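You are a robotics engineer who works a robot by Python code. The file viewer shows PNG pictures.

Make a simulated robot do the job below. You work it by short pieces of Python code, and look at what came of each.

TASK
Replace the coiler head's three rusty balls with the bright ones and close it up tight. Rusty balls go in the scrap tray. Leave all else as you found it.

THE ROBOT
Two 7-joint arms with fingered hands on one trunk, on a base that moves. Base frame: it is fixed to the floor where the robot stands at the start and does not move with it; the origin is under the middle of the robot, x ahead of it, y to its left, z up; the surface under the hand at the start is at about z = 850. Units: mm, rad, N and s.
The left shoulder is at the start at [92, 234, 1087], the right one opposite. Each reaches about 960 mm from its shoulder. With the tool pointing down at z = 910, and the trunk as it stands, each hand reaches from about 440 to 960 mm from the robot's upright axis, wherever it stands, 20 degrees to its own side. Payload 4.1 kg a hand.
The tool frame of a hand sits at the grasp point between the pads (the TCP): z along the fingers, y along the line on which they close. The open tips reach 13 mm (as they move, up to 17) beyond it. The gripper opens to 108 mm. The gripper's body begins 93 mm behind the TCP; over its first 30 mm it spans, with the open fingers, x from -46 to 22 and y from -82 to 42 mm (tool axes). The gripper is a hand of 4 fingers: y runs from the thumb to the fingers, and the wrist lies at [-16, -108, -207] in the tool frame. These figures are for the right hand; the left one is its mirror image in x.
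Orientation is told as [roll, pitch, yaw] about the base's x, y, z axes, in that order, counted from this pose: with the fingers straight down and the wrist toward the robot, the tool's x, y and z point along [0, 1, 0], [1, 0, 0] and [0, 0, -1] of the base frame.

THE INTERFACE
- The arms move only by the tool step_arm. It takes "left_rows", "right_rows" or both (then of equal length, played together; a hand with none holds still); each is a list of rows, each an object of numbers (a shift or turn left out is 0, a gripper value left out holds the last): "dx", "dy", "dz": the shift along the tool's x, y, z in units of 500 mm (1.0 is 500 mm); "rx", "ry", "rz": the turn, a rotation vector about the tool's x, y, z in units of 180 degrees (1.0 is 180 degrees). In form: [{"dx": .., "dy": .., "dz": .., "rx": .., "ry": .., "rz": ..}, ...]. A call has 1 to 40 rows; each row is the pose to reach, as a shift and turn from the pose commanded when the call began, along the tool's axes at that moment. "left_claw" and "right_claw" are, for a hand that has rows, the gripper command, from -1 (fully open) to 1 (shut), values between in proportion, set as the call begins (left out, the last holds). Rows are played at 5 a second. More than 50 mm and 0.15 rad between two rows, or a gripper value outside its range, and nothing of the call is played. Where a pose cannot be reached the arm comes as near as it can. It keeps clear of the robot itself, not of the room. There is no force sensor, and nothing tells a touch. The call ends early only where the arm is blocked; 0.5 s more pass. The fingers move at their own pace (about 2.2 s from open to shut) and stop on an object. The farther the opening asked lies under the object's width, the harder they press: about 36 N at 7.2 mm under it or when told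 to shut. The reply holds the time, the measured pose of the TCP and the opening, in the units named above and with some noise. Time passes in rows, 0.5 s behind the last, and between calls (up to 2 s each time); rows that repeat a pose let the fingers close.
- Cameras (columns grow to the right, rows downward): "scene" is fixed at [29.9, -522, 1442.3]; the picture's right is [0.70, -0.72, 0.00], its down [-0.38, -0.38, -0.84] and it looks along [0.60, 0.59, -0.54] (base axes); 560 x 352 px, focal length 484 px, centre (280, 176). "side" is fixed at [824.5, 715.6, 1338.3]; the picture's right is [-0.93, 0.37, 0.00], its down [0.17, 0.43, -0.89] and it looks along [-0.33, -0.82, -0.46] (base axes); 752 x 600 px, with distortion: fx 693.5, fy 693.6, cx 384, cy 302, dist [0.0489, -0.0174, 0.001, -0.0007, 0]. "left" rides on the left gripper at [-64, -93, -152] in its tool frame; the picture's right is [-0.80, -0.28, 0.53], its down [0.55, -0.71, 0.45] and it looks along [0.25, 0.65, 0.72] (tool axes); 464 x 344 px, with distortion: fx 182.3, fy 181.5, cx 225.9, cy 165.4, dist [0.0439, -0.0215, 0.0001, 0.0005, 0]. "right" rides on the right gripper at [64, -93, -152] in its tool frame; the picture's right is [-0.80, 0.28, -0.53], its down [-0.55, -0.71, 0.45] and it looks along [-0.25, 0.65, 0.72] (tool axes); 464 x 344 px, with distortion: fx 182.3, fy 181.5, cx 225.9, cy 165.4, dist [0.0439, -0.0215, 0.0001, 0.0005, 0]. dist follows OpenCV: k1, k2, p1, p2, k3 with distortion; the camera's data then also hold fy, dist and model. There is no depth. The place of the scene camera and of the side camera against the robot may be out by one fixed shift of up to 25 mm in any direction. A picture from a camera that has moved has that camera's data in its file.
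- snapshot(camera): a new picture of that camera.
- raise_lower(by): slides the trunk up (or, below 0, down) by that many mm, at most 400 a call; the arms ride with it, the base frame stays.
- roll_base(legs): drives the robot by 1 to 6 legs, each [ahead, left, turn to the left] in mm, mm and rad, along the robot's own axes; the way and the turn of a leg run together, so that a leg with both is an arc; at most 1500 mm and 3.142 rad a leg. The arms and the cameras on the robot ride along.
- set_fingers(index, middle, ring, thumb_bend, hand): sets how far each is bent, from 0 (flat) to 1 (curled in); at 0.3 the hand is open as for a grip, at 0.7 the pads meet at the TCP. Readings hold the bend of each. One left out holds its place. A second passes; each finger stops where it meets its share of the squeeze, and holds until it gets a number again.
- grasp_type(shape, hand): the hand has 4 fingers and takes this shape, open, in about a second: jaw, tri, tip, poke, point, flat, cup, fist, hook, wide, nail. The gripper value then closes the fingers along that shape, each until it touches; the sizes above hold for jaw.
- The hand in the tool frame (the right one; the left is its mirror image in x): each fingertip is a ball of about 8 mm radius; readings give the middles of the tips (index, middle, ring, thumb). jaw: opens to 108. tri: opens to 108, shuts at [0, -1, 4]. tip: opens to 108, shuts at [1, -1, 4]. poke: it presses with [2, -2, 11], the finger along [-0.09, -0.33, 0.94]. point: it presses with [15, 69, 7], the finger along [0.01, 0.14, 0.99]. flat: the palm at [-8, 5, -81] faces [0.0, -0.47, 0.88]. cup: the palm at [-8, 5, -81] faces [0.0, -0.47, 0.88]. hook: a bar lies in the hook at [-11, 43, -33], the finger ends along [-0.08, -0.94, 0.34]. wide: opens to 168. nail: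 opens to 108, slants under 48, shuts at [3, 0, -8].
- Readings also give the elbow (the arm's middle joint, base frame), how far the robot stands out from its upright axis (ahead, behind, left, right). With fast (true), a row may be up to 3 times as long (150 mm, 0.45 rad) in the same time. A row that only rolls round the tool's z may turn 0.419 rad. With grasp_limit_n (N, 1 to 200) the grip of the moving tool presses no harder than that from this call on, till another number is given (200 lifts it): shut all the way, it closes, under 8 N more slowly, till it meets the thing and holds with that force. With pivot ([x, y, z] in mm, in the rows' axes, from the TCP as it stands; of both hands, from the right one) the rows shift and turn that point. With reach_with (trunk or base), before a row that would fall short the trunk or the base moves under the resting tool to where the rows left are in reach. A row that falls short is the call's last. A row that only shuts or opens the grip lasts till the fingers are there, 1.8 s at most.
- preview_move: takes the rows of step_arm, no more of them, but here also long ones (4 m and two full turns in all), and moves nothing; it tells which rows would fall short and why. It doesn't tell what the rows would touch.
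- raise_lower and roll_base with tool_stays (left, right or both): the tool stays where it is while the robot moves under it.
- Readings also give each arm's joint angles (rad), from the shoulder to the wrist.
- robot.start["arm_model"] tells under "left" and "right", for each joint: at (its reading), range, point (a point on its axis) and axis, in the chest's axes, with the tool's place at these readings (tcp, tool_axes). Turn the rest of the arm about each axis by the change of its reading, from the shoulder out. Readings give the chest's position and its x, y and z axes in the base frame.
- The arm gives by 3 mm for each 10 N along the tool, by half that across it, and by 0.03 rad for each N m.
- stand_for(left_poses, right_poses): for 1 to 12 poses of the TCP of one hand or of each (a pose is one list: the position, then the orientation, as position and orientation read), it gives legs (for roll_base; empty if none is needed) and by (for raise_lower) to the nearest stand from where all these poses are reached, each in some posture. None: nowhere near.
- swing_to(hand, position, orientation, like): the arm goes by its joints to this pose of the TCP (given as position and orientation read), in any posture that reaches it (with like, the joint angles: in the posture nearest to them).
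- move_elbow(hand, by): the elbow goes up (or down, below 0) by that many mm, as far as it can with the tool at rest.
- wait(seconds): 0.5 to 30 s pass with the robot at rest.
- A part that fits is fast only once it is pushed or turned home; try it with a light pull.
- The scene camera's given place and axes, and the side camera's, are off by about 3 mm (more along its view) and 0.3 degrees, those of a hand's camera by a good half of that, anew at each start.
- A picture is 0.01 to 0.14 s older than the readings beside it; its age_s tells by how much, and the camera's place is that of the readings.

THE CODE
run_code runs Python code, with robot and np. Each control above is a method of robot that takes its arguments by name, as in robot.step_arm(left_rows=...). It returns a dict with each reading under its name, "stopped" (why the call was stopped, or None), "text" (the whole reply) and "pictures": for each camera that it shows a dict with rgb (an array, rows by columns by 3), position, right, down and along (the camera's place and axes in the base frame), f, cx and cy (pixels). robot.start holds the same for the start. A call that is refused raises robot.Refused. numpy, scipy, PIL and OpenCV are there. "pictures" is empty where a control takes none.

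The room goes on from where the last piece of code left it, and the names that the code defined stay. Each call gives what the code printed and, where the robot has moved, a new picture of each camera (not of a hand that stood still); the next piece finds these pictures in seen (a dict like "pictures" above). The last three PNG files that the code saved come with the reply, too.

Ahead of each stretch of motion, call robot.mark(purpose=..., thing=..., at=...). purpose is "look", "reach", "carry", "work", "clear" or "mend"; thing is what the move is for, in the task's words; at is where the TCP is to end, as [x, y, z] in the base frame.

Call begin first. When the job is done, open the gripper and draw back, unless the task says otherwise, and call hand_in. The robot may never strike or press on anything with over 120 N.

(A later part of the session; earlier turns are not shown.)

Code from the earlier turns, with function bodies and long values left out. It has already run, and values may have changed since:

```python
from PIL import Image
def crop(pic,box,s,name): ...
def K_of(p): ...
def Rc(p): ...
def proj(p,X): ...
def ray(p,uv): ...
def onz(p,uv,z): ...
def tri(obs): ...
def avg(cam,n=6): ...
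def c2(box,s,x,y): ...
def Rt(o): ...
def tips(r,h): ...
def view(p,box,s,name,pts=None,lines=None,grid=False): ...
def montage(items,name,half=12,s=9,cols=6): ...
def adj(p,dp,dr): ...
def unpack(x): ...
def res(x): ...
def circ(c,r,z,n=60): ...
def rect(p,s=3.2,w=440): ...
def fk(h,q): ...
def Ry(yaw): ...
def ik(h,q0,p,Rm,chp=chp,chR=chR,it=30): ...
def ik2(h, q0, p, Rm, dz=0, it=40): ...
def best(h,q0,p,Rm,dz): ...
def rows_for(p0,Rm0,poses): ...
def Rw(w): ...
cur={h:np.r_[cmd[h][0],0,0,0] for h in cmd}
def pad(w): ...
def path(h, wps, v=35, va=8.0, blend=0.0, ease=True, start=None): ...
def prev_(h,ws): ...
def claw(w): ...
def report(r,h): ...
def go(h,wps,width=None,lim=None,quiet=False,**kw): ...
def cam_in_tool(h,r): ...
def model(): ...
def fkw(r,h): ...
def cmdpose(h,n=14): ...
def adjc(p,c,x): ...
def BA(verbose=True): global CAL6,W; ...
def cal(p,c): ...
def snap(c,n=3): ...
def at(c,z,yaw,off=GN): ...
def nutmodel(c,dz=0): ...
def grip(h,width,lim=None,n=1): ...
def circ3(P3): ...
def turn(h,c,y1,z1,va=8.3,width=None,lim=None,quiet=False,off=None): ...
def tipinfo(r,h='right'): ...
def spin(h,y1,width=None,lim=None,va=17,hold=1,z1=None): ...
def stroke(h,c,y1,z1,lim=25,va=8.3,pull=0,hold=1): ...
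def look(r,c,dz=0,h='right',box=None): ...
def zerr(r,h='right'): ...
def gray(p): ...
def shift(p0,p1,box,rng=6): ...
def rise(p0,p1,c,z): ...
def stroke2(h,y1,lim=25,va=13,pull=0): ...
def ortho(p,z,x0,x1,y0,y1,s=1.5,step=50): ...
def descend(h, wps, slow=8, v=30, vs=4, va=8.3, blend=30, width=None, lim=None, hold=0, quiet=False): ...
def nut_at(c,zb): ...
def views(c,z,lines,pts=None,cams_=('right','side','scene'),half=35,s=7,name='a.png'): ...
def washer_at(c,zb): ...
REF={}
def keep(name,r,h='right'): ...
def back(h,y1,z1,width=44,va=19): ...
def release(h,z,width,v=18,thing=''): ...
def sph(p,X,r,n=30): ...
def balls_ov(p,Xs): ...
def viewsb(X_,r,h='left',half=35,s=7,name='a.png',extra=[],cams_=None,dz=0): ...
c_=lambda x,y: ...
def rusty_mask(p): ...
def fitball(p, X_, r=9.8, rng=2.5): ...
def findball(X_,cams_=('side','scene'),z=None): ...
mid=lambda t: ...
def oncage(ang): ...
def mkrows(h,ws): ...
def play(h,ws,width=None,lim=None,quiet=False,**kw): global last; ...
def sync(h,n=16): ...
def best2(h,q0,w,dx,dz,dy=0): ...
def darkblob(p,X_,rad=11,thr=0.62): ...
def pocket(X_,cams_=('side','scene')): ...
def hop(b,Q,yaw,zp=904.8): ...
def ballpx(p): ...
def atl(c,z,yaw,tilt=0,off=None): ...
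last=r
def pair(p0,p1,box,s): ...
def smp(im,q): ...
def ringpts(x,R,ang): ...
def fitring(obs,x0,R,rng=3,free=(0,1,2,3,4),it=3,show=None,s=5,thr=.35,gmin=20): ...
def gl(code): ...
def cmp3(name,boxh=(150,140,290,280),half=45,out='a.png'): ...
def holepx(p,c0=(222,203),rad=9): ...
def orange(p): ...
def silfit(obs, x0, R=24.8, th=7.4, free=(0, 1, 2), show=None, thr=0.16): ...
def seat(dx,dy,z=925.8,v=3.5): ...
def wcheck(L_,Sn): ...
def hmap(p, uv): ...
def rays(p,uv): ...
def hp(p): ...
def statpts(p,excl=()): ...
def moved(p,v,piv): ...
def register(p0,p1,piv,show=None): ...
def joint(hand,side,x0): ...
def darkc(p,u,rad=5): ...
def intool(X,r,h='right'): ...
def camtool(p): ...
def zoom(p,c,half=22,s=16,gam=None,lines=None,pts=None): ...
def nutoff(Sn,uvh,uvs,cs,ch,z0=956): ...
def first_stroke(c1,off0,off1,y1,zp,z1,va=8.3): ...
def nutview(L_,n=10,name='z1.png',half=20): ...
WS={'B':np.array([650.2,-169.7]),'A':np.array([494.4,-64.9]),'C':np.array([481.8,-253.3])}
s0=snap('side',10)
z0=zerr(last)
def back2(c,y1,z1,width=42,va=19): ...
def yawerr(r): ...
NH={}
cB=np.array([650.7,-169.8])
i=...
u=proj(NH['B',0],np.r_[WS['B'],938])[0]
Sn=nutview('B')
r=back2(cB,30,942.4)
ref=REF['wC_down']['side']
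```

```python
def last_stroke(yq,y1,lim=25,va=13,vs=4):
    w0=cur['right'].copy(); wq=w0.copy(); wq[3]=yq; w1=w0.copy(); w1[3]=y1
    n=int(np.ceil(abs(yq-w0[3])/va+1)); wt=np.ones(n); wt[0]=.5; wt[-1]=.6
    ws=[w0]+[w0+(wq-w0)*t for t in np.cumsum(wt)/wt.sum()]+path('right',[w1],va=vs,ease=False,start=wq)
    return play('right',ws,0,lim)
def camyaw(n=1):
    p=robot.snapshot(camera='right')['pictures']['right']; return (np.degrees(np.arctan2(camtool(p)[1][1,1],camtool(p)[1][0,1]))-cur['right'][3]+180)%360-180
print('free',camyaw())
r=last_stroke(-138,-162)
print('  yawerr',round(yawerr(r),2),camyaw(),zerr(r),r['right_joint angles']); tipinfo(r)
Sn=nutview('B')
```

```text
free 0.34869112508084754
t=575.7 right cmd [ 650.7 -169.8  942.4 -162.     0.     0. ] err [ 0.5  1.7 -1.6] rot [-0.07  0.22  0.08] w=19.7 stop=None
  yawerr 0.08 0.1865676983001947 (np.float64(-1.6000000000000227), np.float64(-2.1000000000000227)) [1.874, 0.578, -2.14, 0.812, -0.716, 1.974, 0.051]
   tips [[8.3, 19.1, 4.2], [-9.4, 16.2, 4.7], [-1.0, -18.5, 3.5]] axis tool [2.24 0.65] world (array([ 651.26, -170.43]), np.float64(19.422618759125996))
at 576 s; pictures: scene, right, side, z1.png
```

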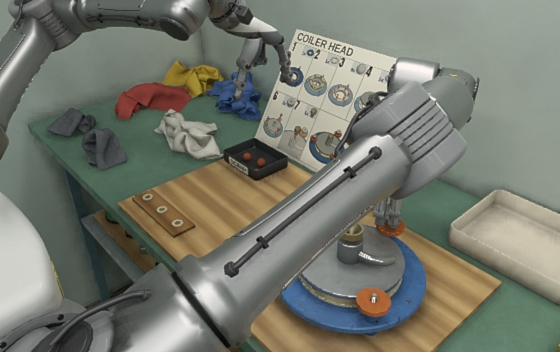

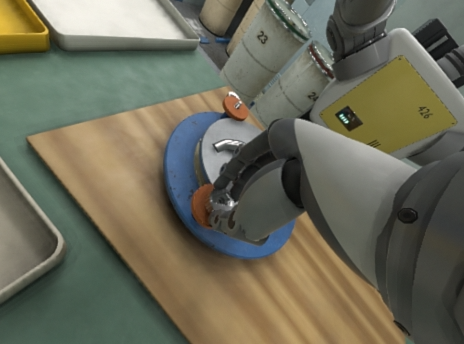

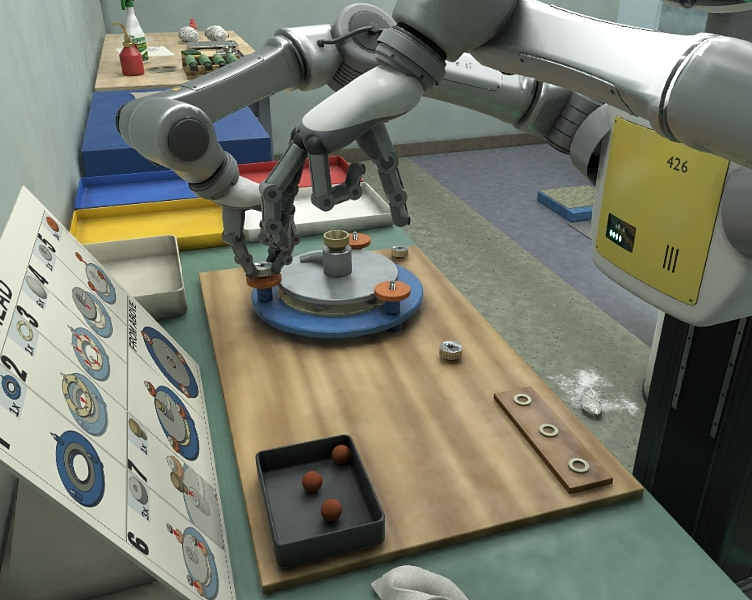

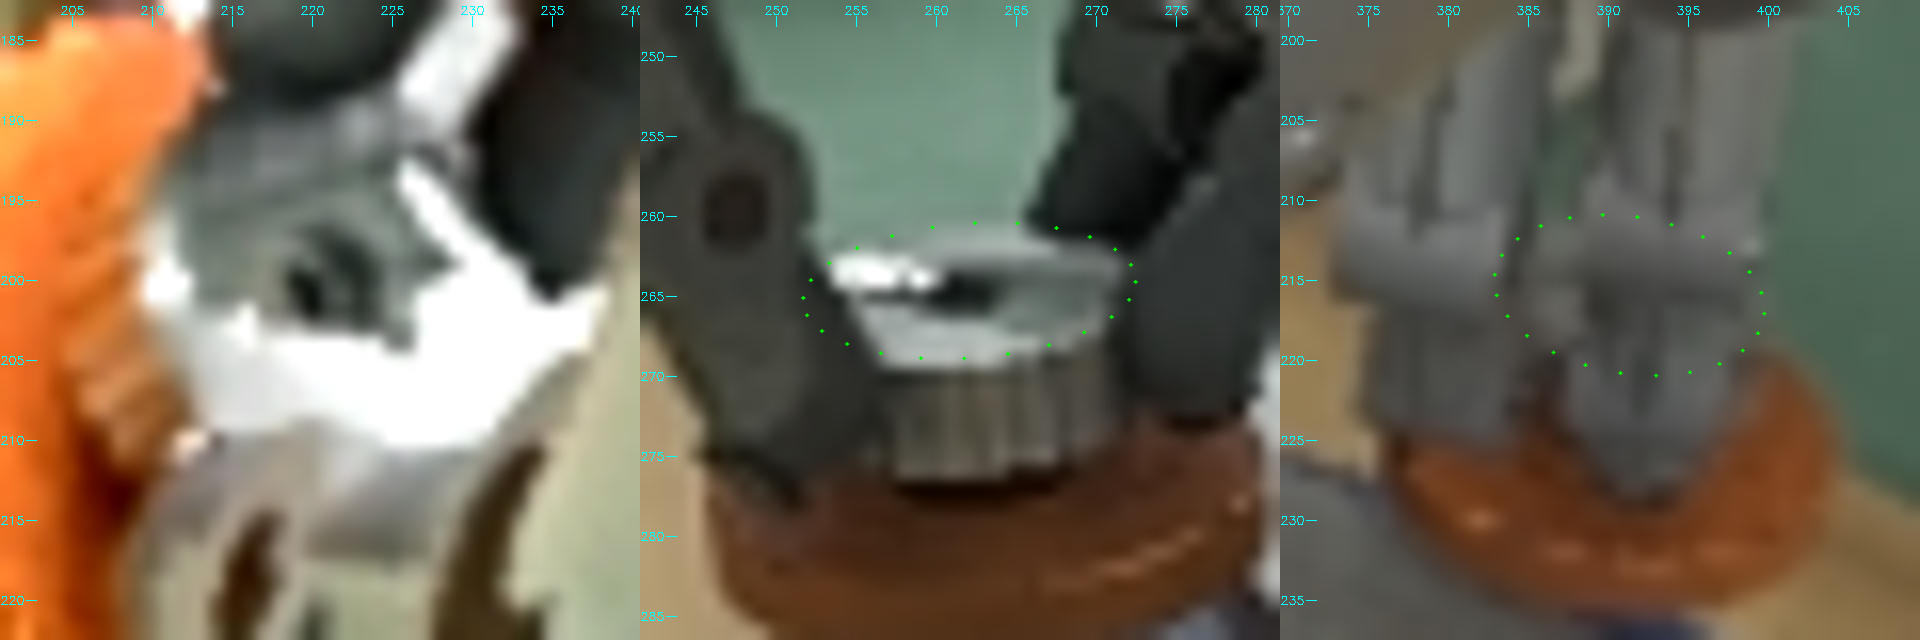

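```python
def turn_on(d,vs=4,lim=None):
    w=cur['right'].copy(); w[3]-=d
    r=play('right',path('right',[w],va=vs,ease=False),lim=lim)
    print('  yawerr',round(yawerr(r),2),round(camyaw(),2),zerr(r)); tipinfo(r); return r
SS=[Sn]
r=turn_on(24)
SS.append({k:snap(k,12) for k in ('right','side')})
Image.fromarray(np.vstack([np.hstack([zoom(s_['side'],u,half=18) for s_ in SS]+[zoom(ref,u,half=18)]),np.hstack([zoom(s_['right'],(221,201),half=18) for s_ in SS]+[np.zeros((576,576,3),np.uint8)])])).save('z2.png')
for s_ in SS: print(shift(ref,s_['side'],(258,265,270,279),4))
```

```text
t=577.4 right cmd [ 650.7 -169.8  942.4 -186.     0.     0. ] err [ 0.8  1.3 -1.9] rot [-0.13 -0.16 -0.11] w=19.7 stop=None
  yawerr -0.11 -0.0 (np.float64(-1.8999999999999773), np.float64(-1.2999999999998408))
   tips [[9.4, 18.2, 4.2], [-10.3, 14.5, 4.0], [-1.0, -18.5, 3.5]] axis tool [2.56 0.31] world (array([ 650.93, -171.02]), np.float64(19.1475598376203))
(array([-0.12,  0.  ]), 0.9092252850532532)
(array([-0.25,  0.12]), 0.8900105357170105)
at 577 s; pictures: scene, right, side, z2.png
```

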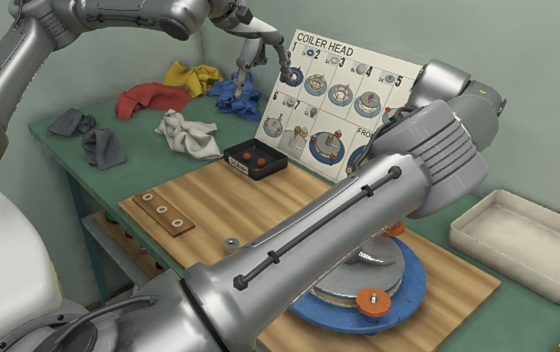

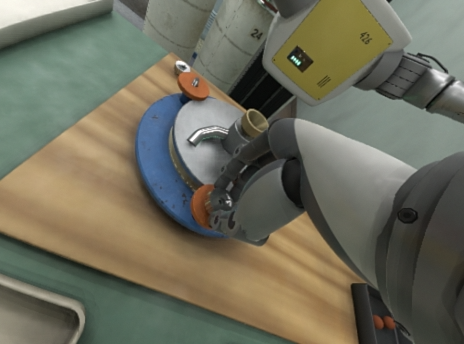

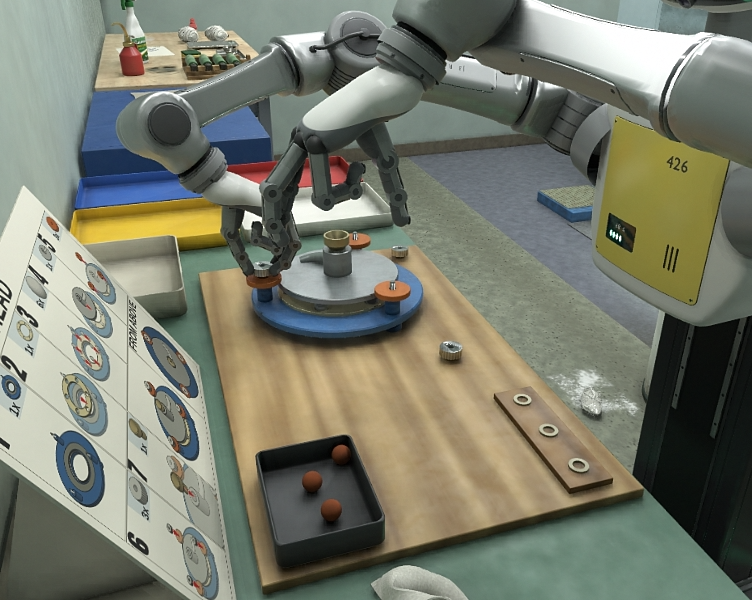

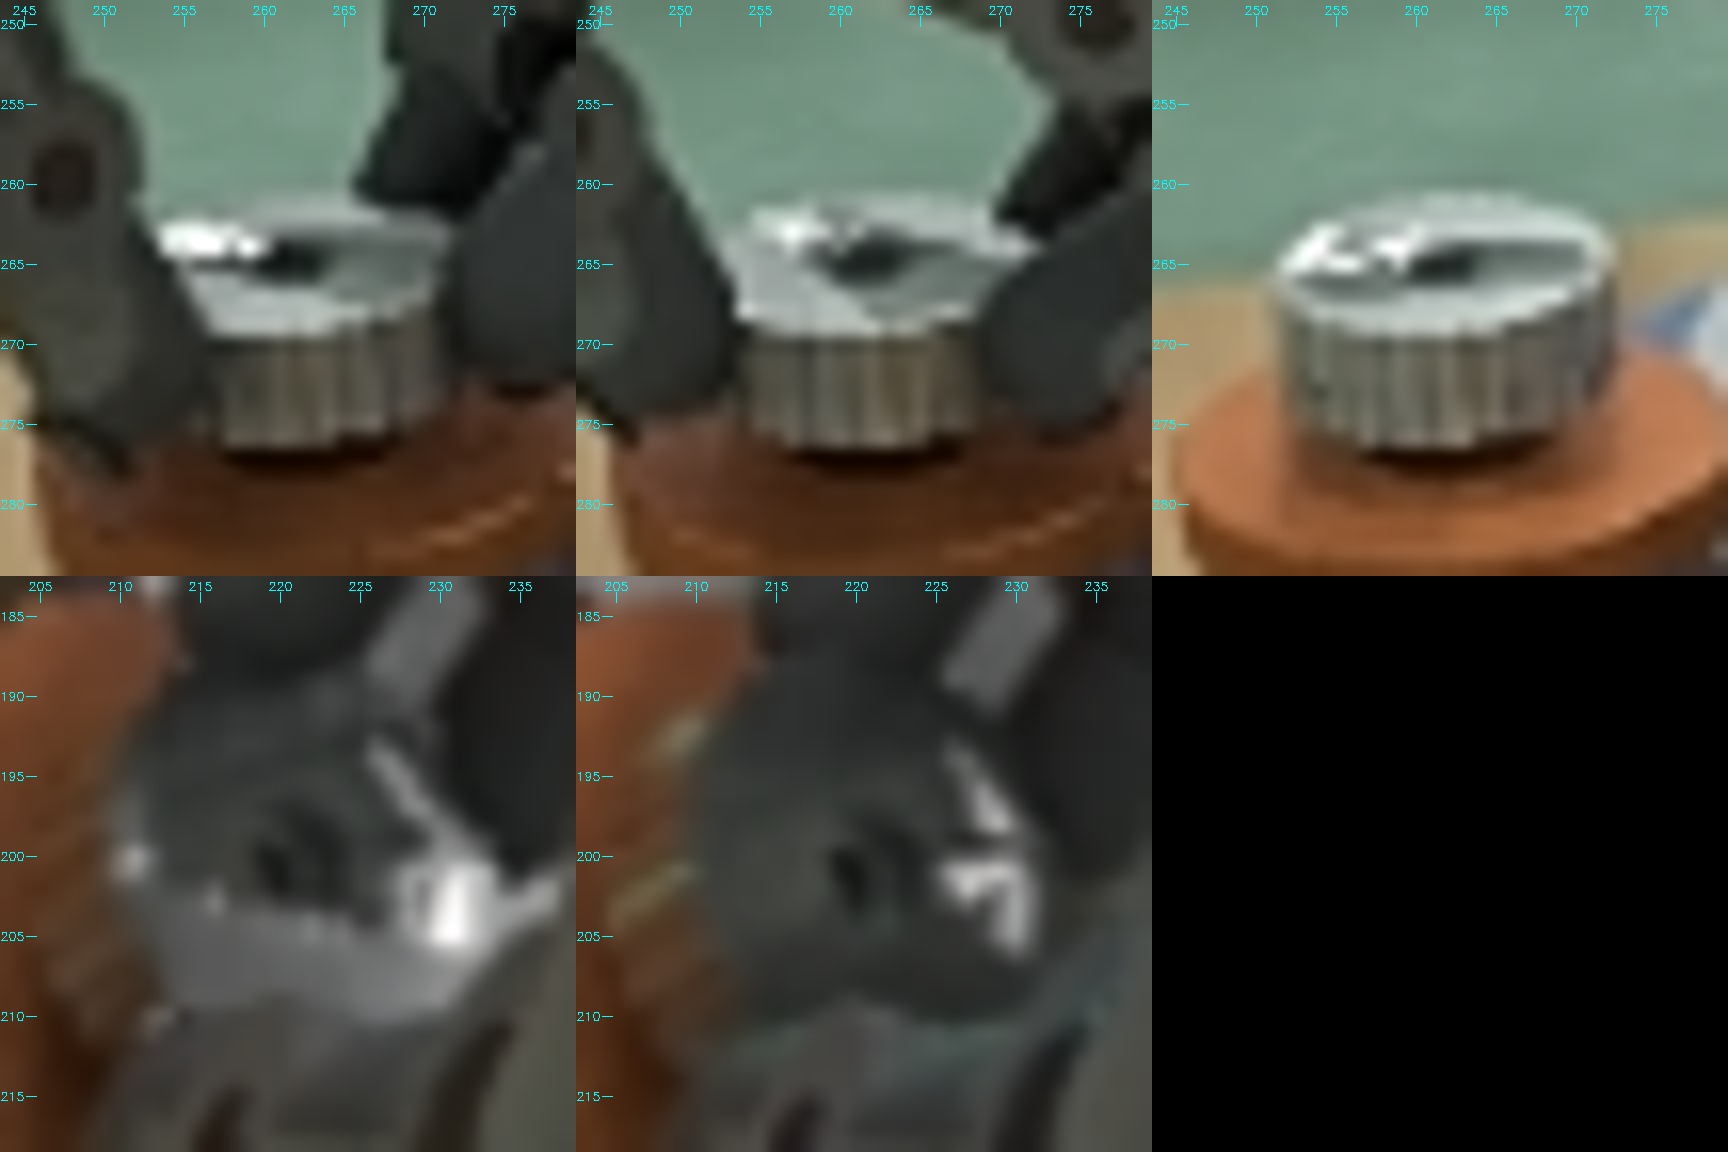

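```python
r=turn_on(40,vs=5)
SS.append({k:snap(k,12) for k in ('right','side')})
def strip(SS,u,name='z2.png'):
    Image.fromarray(np.vstack([np.hstack([zoom(s_['side'],u,half=18) for s_ in SS[-3:]]),np.hstack([zoom(s_['right'],(221,201),half=18,gam=92) for s_ in SS[-3:]])])).save(name)
strip(SS,u)
print(r['text'])
```

```text
t=579.5 right cmd [ 650.7 -169.8  942.4 -226.     0.     0. ] err [ 0.4 -0.3 -0.6] rot [-0.08  0.08 -0.04] w=19.6 stop=None
  yawerr -0.04 0.23 (np.float64(-0.6000000000000227), np.float64(-0.4999999999998863))
   tips [[9.4, 16.8, 4.0], [-9.4, 17.7, 4.1], [-1.3, -20.1, 2.4]] axis tool [-0.84 -0.23] world (array([ 651.86, -169.69]), np.float64(19.8724844500774))
t: 579.5
left_position: [630.5, 122.8, 1109.5]
left_orientation: [-0.003, 0.002, 0.008]
left_gripper_width: 103.5
left_shape: tri
left_bend: [0.3, 0.3, 0.95, 0.33]
left_fingertips: [[-8.9, 61.2, 3.8], [9.3, 62.0, 3.8], [26.5, -7.3, -59.8], [7.3, -60.4, 1.7]]
left_joint angles: [1.784, 1.061, -1.187, 2.032, 1.389, -1.543, 1.379]
left_elbow: [378.8, 442.0, 1235.8]
right_position: [651.1, -170.1, 941.8]
right_orientation: [0.002, 0.0, 2.338]
right_gripper_width: 19.6
right_shape: tri
right_bend: [0.64, 0.63, 1.0, 0.61]
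right_fingertips: [[9.4, 16.8, 4.0], [-9.4, 17.7, 4.1], [-27.1, -4.5, -70.2], [-1.3, -20.1, 2.4]]
right_joint angles: [1.81, 0.827, -2.084, 1.026, -0.321, 1.559, 1.028]
right_elbow: [429.1, -372.2, 1203.8]
right joints allow a turn about the tool's z of: [1.745, -4.538]
trunk travel left (down, up): [-573.0, 367.0]
robot x, y, heading: [2.4, 0.3, 0.004]
stands out: [796.0, 289.0, 507.0, 454.0]
chest position: [4.0, 2.1, 1065.1]
chest axes: [[1.0, 0.0013, -0.0052], [-0.0013, 1.0, -0.0002], [0.0052, 0.0002, 1.0]]
at 580 s; pictures: scene, right, side, z2.png
```

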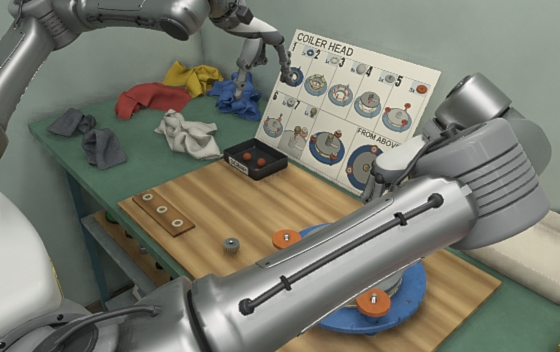

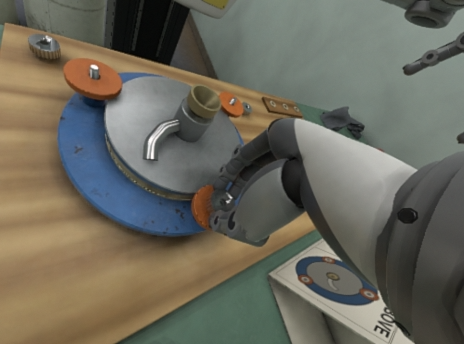

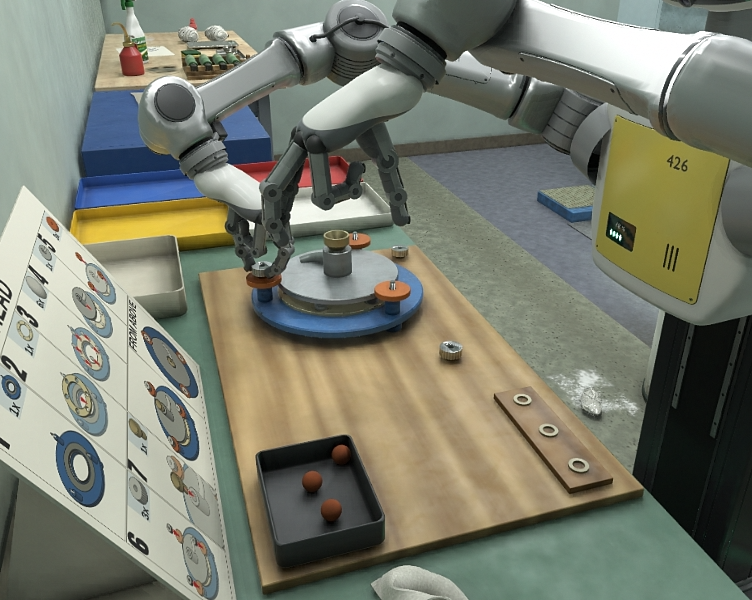

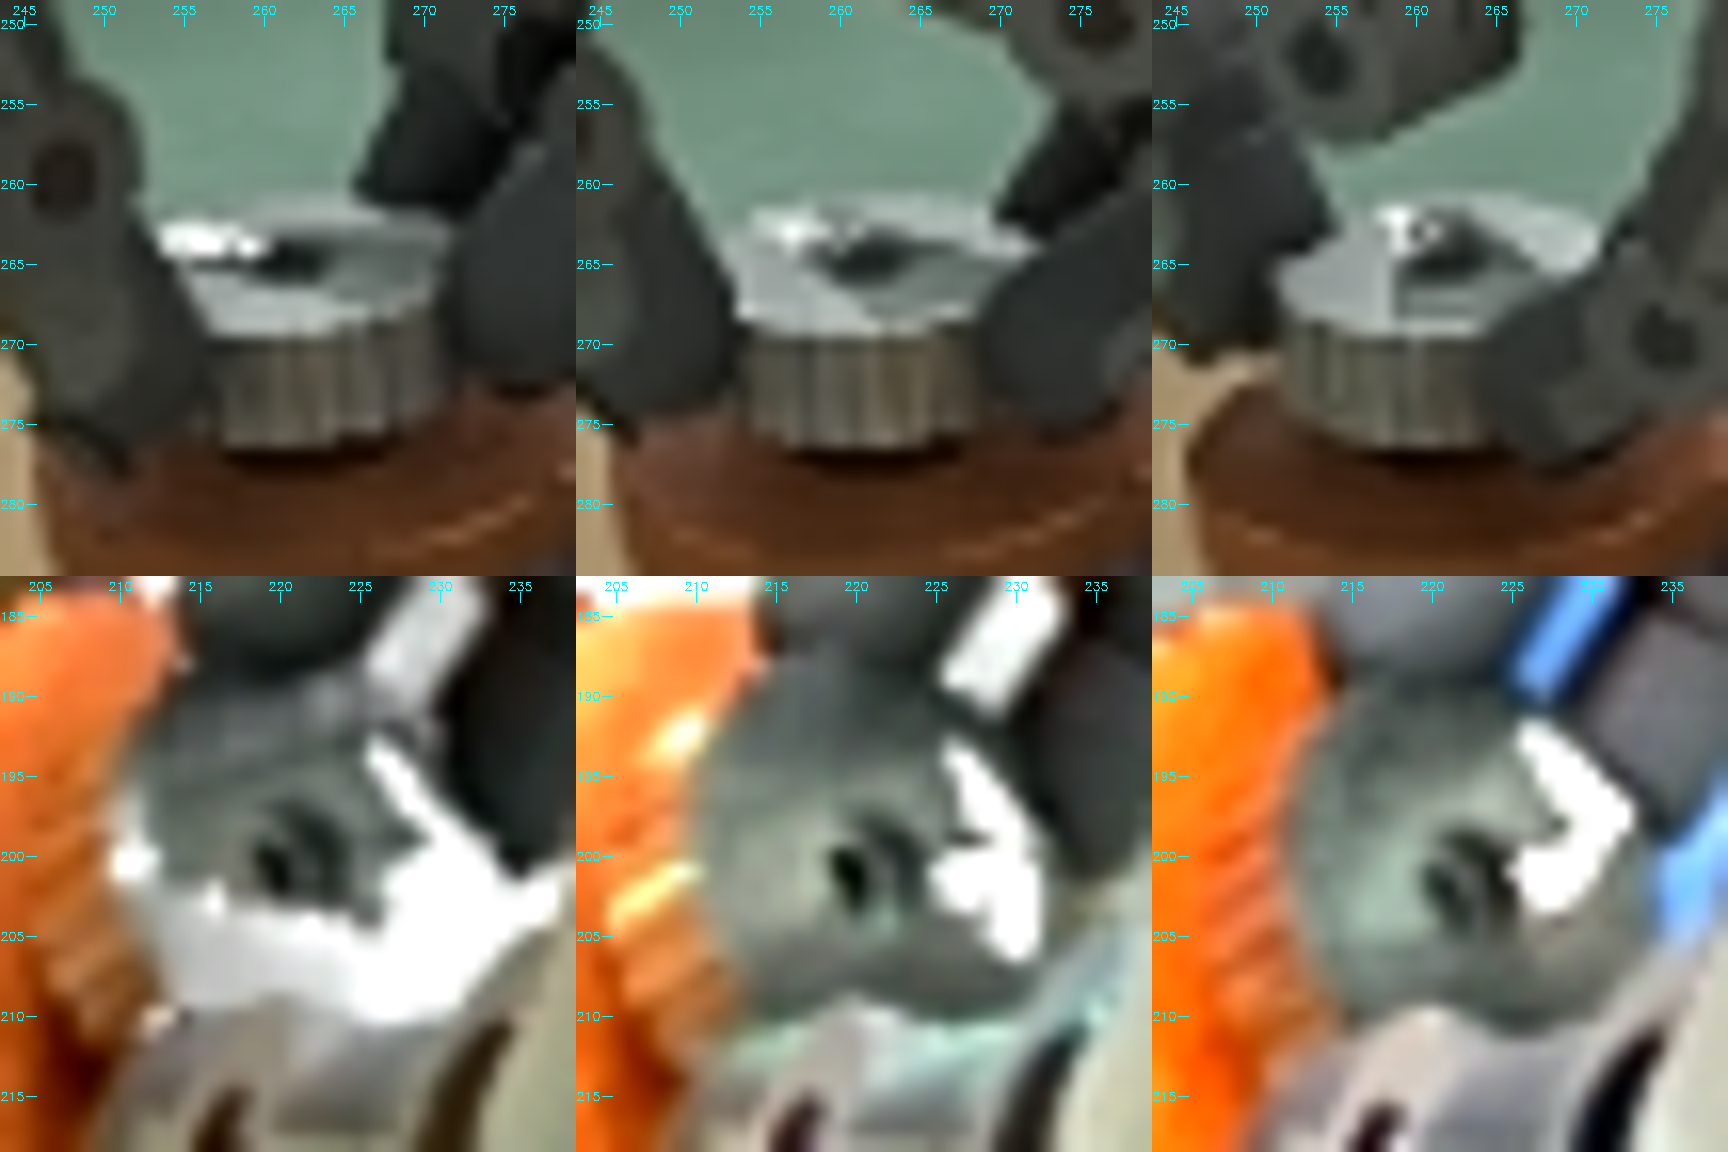

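```python
r=turn_on(60,vs=6)
SS.append({k:snap(k,12) for k in ('right','side')})
strip(SS,u)
print(r['right_joint angles'])
```

```text
t=582.0 right cmd [ 650.7 -169.8  942.4 -286.     0.     0. ] err [-2.9  0.5 -0.7] rot [0.02 0.29 0.43] w=20.2 stop=None
  yawerr 0.43 0.57 (np.float64(-0.6999999999999318), np.float64(-0.9999999999998863))
   tips [[9.6, 13.8, 2.9], [-8.2, 18.7, 4.1], [-0.9, -18.5, 3.2]] axis tool [-3.7   0.27] world (array([ 651.42, -170.04]), np.float64(18.973564517068493))
[1.963, 1.101, -2.222, 1.543, -0.283, 0.73, 1.871]
at 582 s; pictures: scene, right, side, z2.png
```

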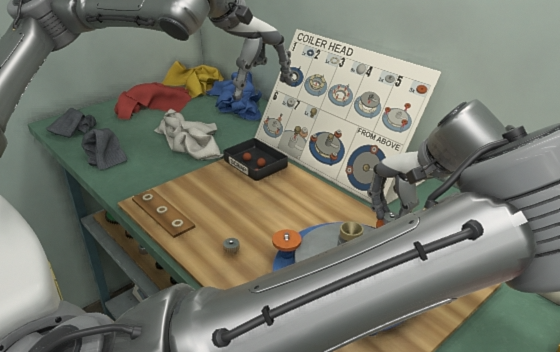

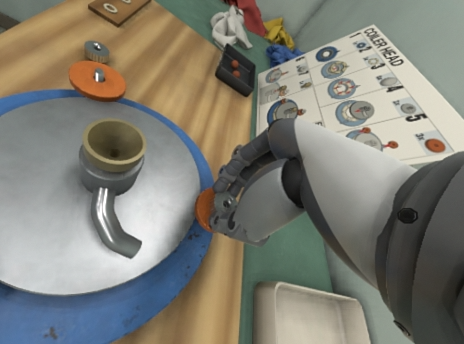

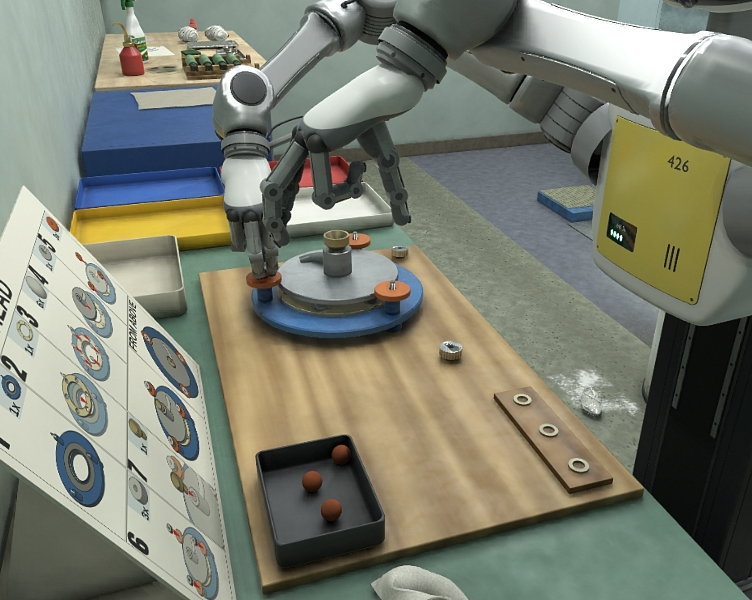

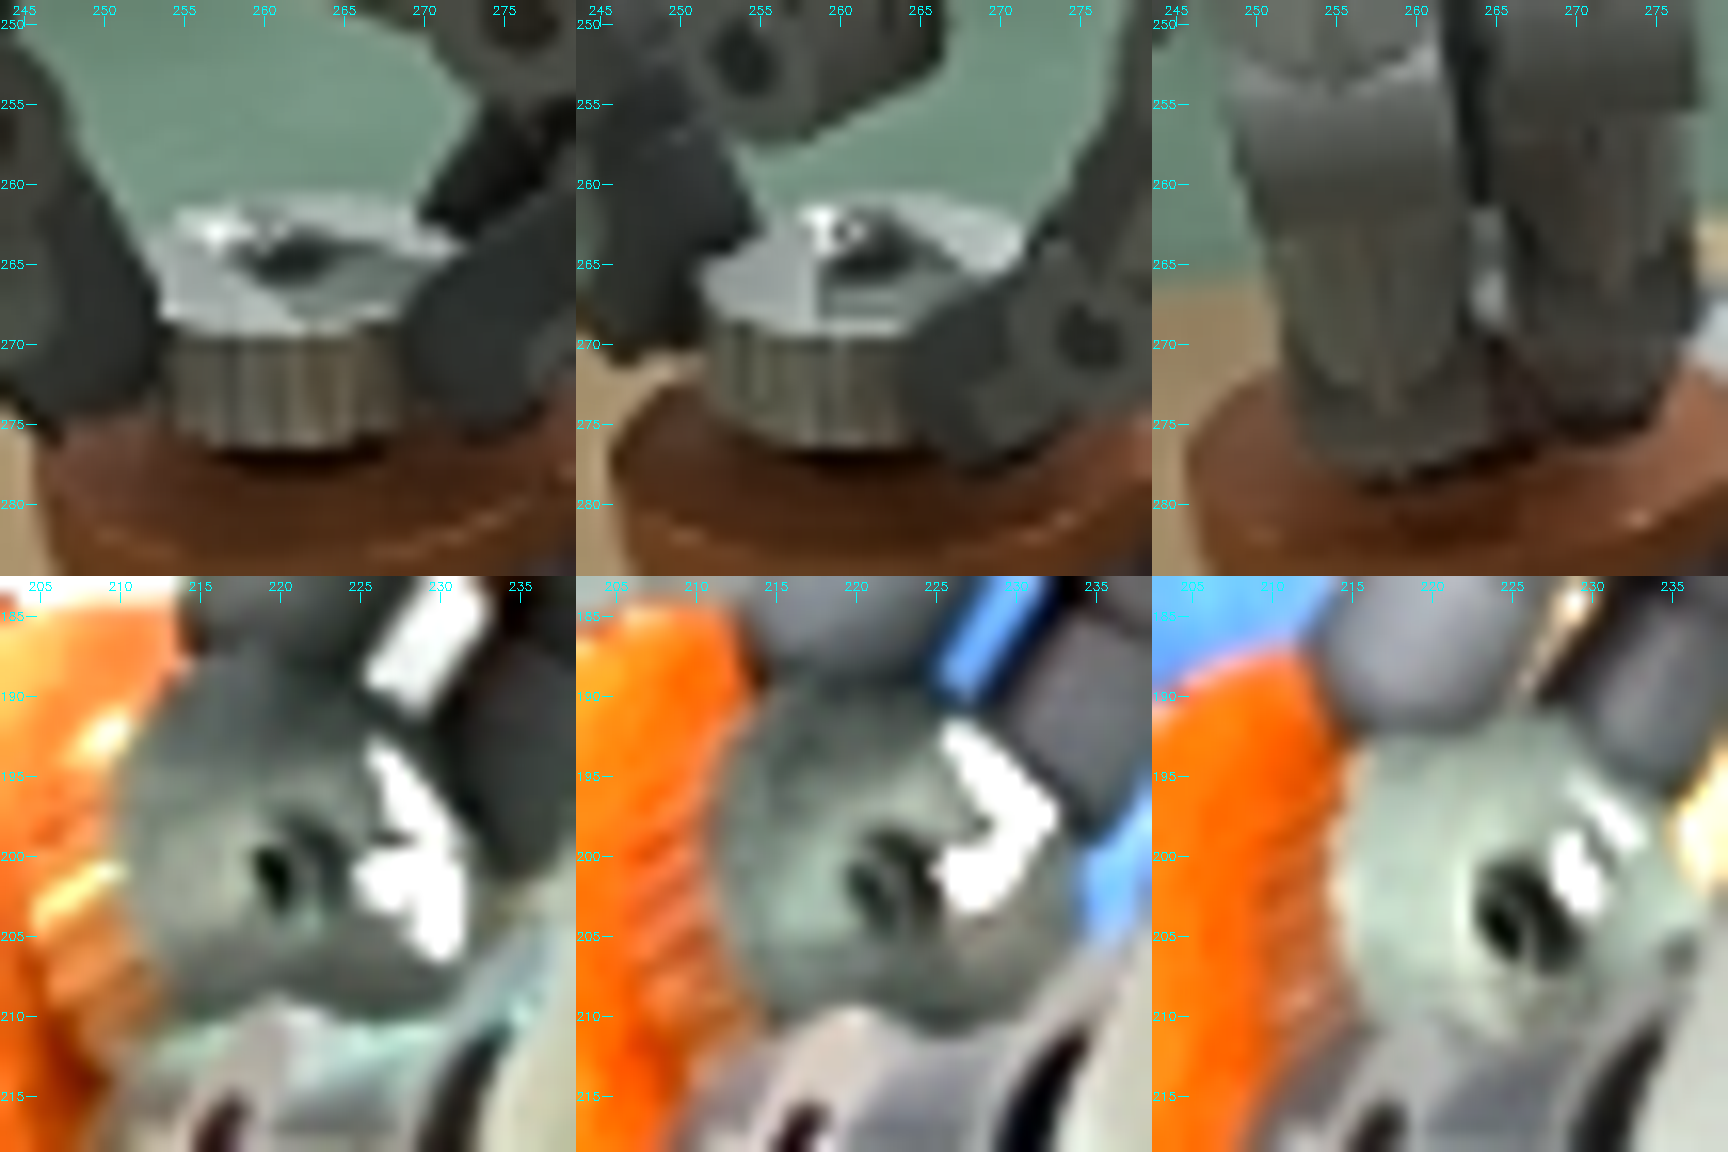

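```python
r=back2(cB,-160,942.2)
SS=[{k:snap(k,12) for k in ('right','side')}]; print(yawerr(r),camyaw())
r=grip('right',0,lim=200); print(yawerr(r),camyaw()); tipinfo(r)
SS.append({k:snap(k,12) for k in ('right','side')})
r=turn_on(25,vs=4)
SS.append({k:snap(k,12) for k in ('right','side')})
strip(SS,u)
for s_ in SS: print(shift(ref,s_['side'],(258,265,270,279),4))
print(shift(REF['wB_grip']['side'],SS[-1]['side'],(380,300,425,335),3))
```

```text
-0.02711218003892668 0.18387045786869294
t=587.9 right cmd [ 650.7 -169.8  942.2 -160.     0.     0. ] err [-0.1  0.7  0.5] rot [ 0.04 -0.11 -0.03] w=21.8 stop=None
-0.02711218003892668 0.16290082393211947
   tips [[9.8, 17.9, 4.2], [-10.0, 16.3, 4.3], [-1.0, -19.5, 2.9]] axis tool [1.27 0.1 ] world (array([ 650.94, -170.33]), np.float64(19.732963172495694))
t=589.8 right cmd [ 650.7 -169.8  942.2 -185.     0.     0. ] err [ 2.1  7.8 -0.5] rot [0.47 0.13 0.73] w=13.3 stop=None
  yawerr 0.73 0.93 (np.float64(-0.5), np.float64(-0.7999999999999545))
   tips [[10.8, 19.5, 3.3], [-11.4, -3.3, -4.4], [-0.2, -16.3, 2.5]] axis tool [6.87 1.12] world (array([ 651.18, -168.81]), np.float64(18.80419211078648))
(array([-0.5 ,  0.25]), 0.8788504004478455)
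(array([0.88, 0.  ]), 0.8923341631889343)
(array([ 0.25, -0.5 ]), 0.48551127314567566)
(array([-1.12,  0.12]), 0.9927433133125305)
at 590 s; pictures: scene, right, side, z2.png
```

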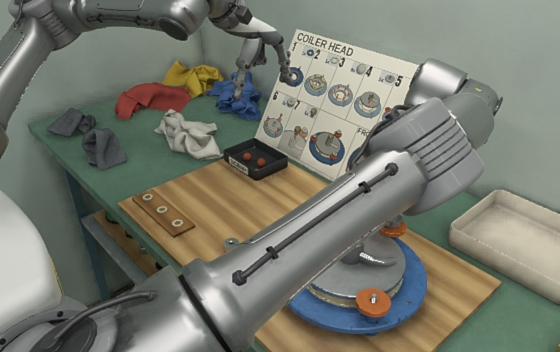

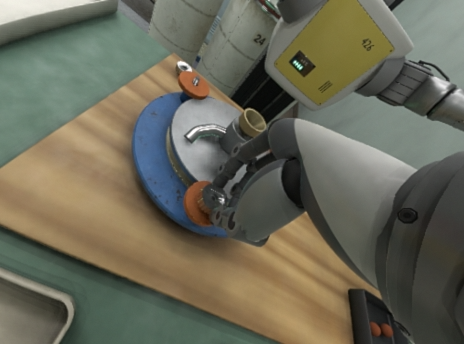

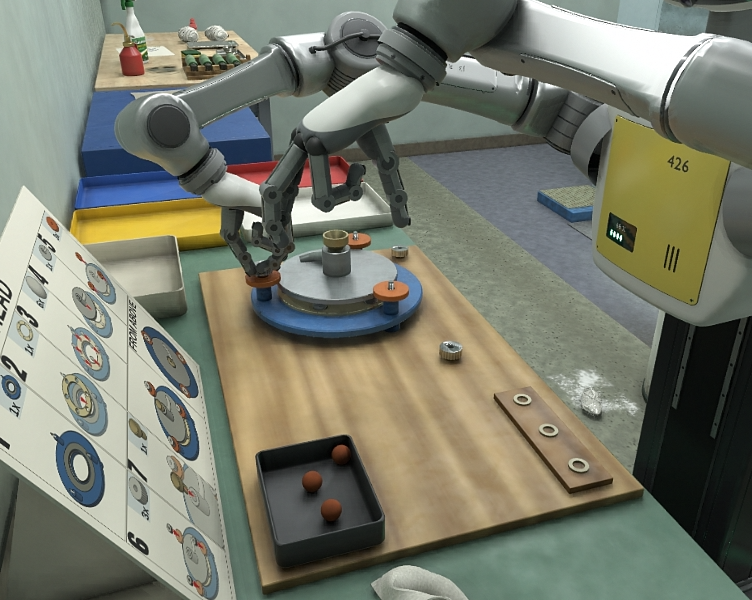

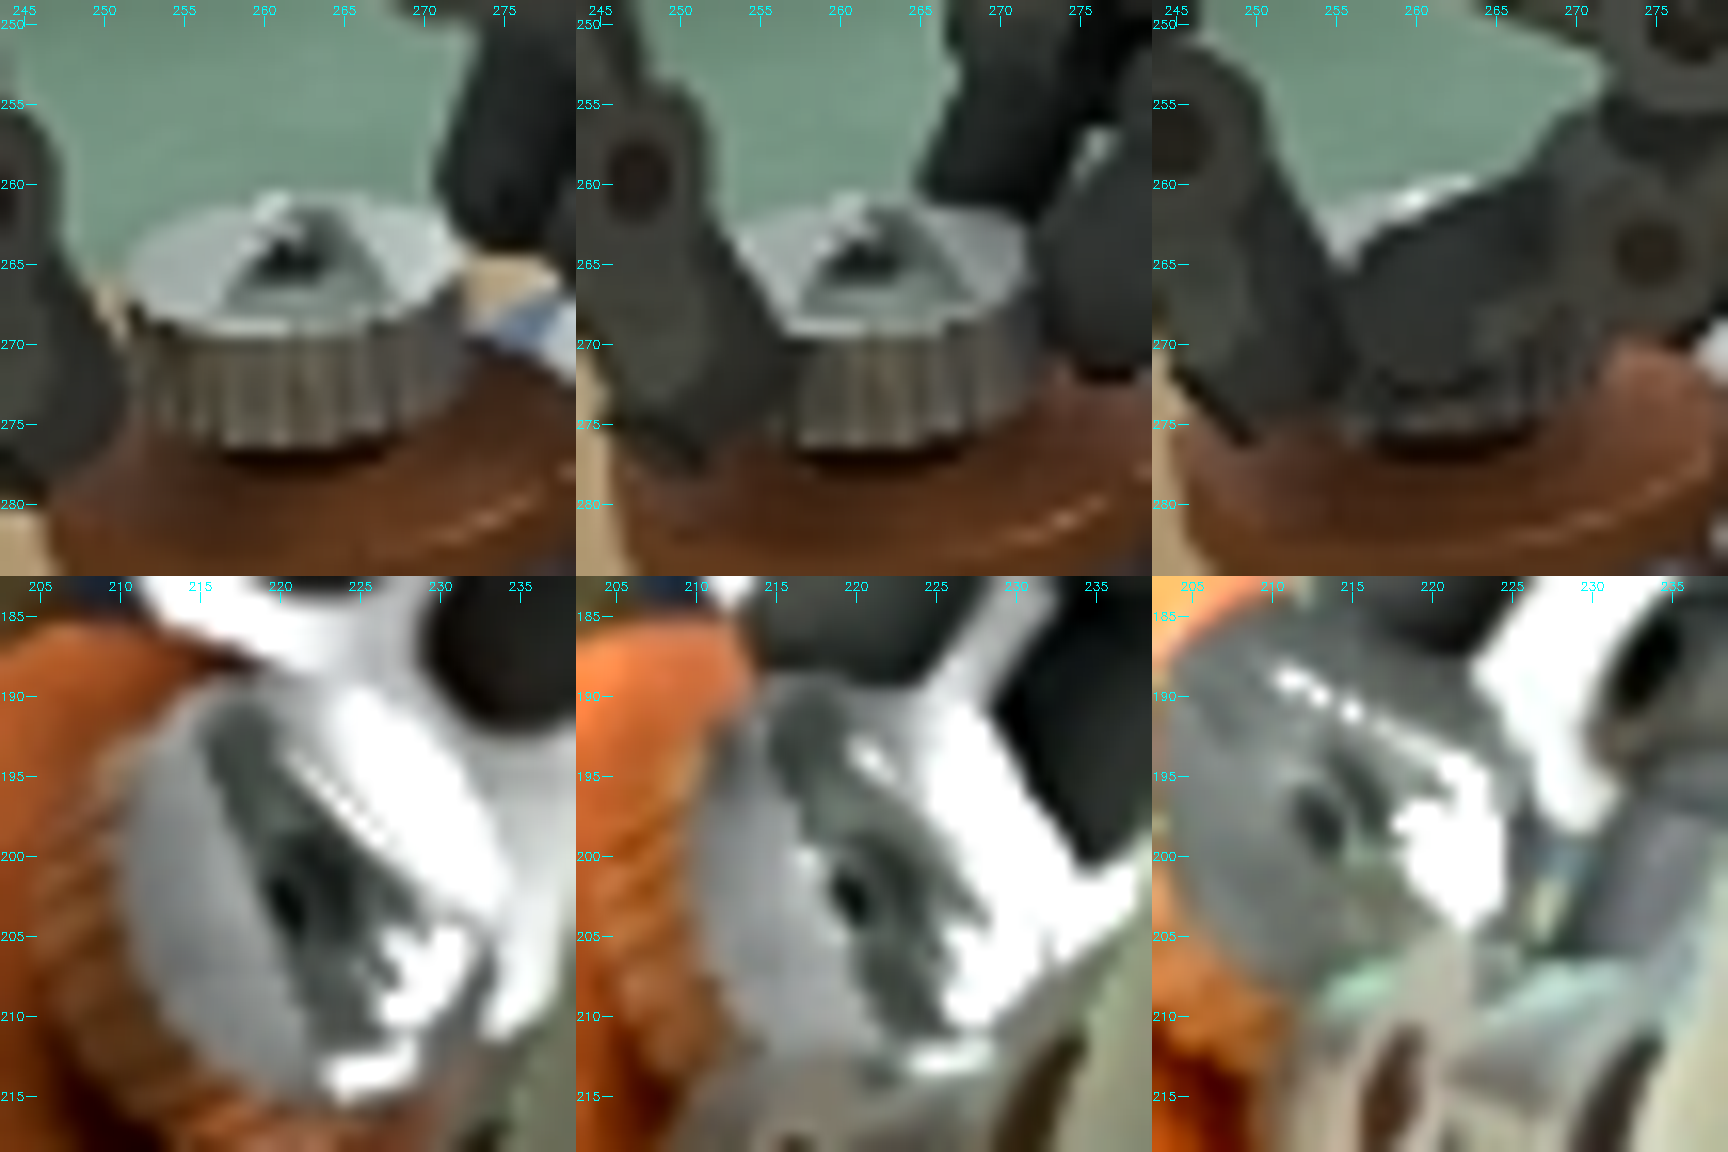

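```python
robot.mark(purpose='clear',thing='first thumb nut',at=[653.,-161.,962.])
r=play('right',[cur['right']+[2.0,8.5,0,0,0,0]],lim=8)
tipinfo(r)
c0=cur['right'].copy()
r=play('right',[c0,c0+[0,0,6,0,0,0],c0+[0,0,20,0,0,0]],width=48)
tipinfo(r)
Sn={k:snap(k,12) for k in ('right','side','scene')}
Image.fromarray(np.hstack([zoom(SS[0]['side'],u,half=20),zoom(Sn['side'],u,half=20),zoom(ref,u,half=20)])).save('z2.png')
for nm,bx in (('rim R',(400,290,428,330)),('rim L',(246,285,275,325)),('rim front',(300,325,380,345)),('washer A',(372,278,414,304)),('washer C',(349,230,373,249)),('trumpet',(322,228,352,252))):
    print(nm,shift(SS[0]['side'],SS[-1]['side'],bx,3)[0],shift(SS[0]['side'],Sn['side'],bx,3))
```

```text
t=590.5 right cmd [ 652.7 -161.3  942.2 -185.     0.     0. ] err [ 0.5 -0.6 -0.6] rot [0.08 0.22 0.44] w=17.8 stop=None
   tips [[9.8, 20.4, 4.3], [-10.0, 6.8, -0.6], [0.3, -17.1, 2.4]] axis tool [8.75 0.71] world (array([ 651.78, -170.58]), np.float64(19.721919915976677))
t=592.8 right cmd [ 652.7 -161.3  962.2 -185.     0.     0. ] err [-1.9 -0.4 -0.3] rot [0.07 0.11 0.04] w=47.2 stop=None
   tips [[8.9, 30.8, 5.3], [-10.0, 32.2, 5.5], [-3.9, -32.9, 2.6]] axis tool [-2.88  0.03] world (array([ 651.01, -158.82]), np.float64(32.94969860494151))
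rim R [-1.   -0.12] (array([-1.  , -0.12]), 0.991701066493988)
rim L [-0.75 -0.88] (array([-0.75, -0.88]), 0.9925785064697266)
rim front [-1.25 -0.38] (array([-1.12, -0.38]), 0.9933552742004395)
washer A [-1.62  0.12] (array([-1.62,  0.12]), 0.9837984442710876)
washer C [ 0.5  -0.12] (array([ 0.62, -0.12]), 0.928950309753418)
trumpet [-0.88 -0.25] (array([-0.88, -0.25]), 0.970429539680481)
at 593 s; pictures: scene, right, side, z2.png
```

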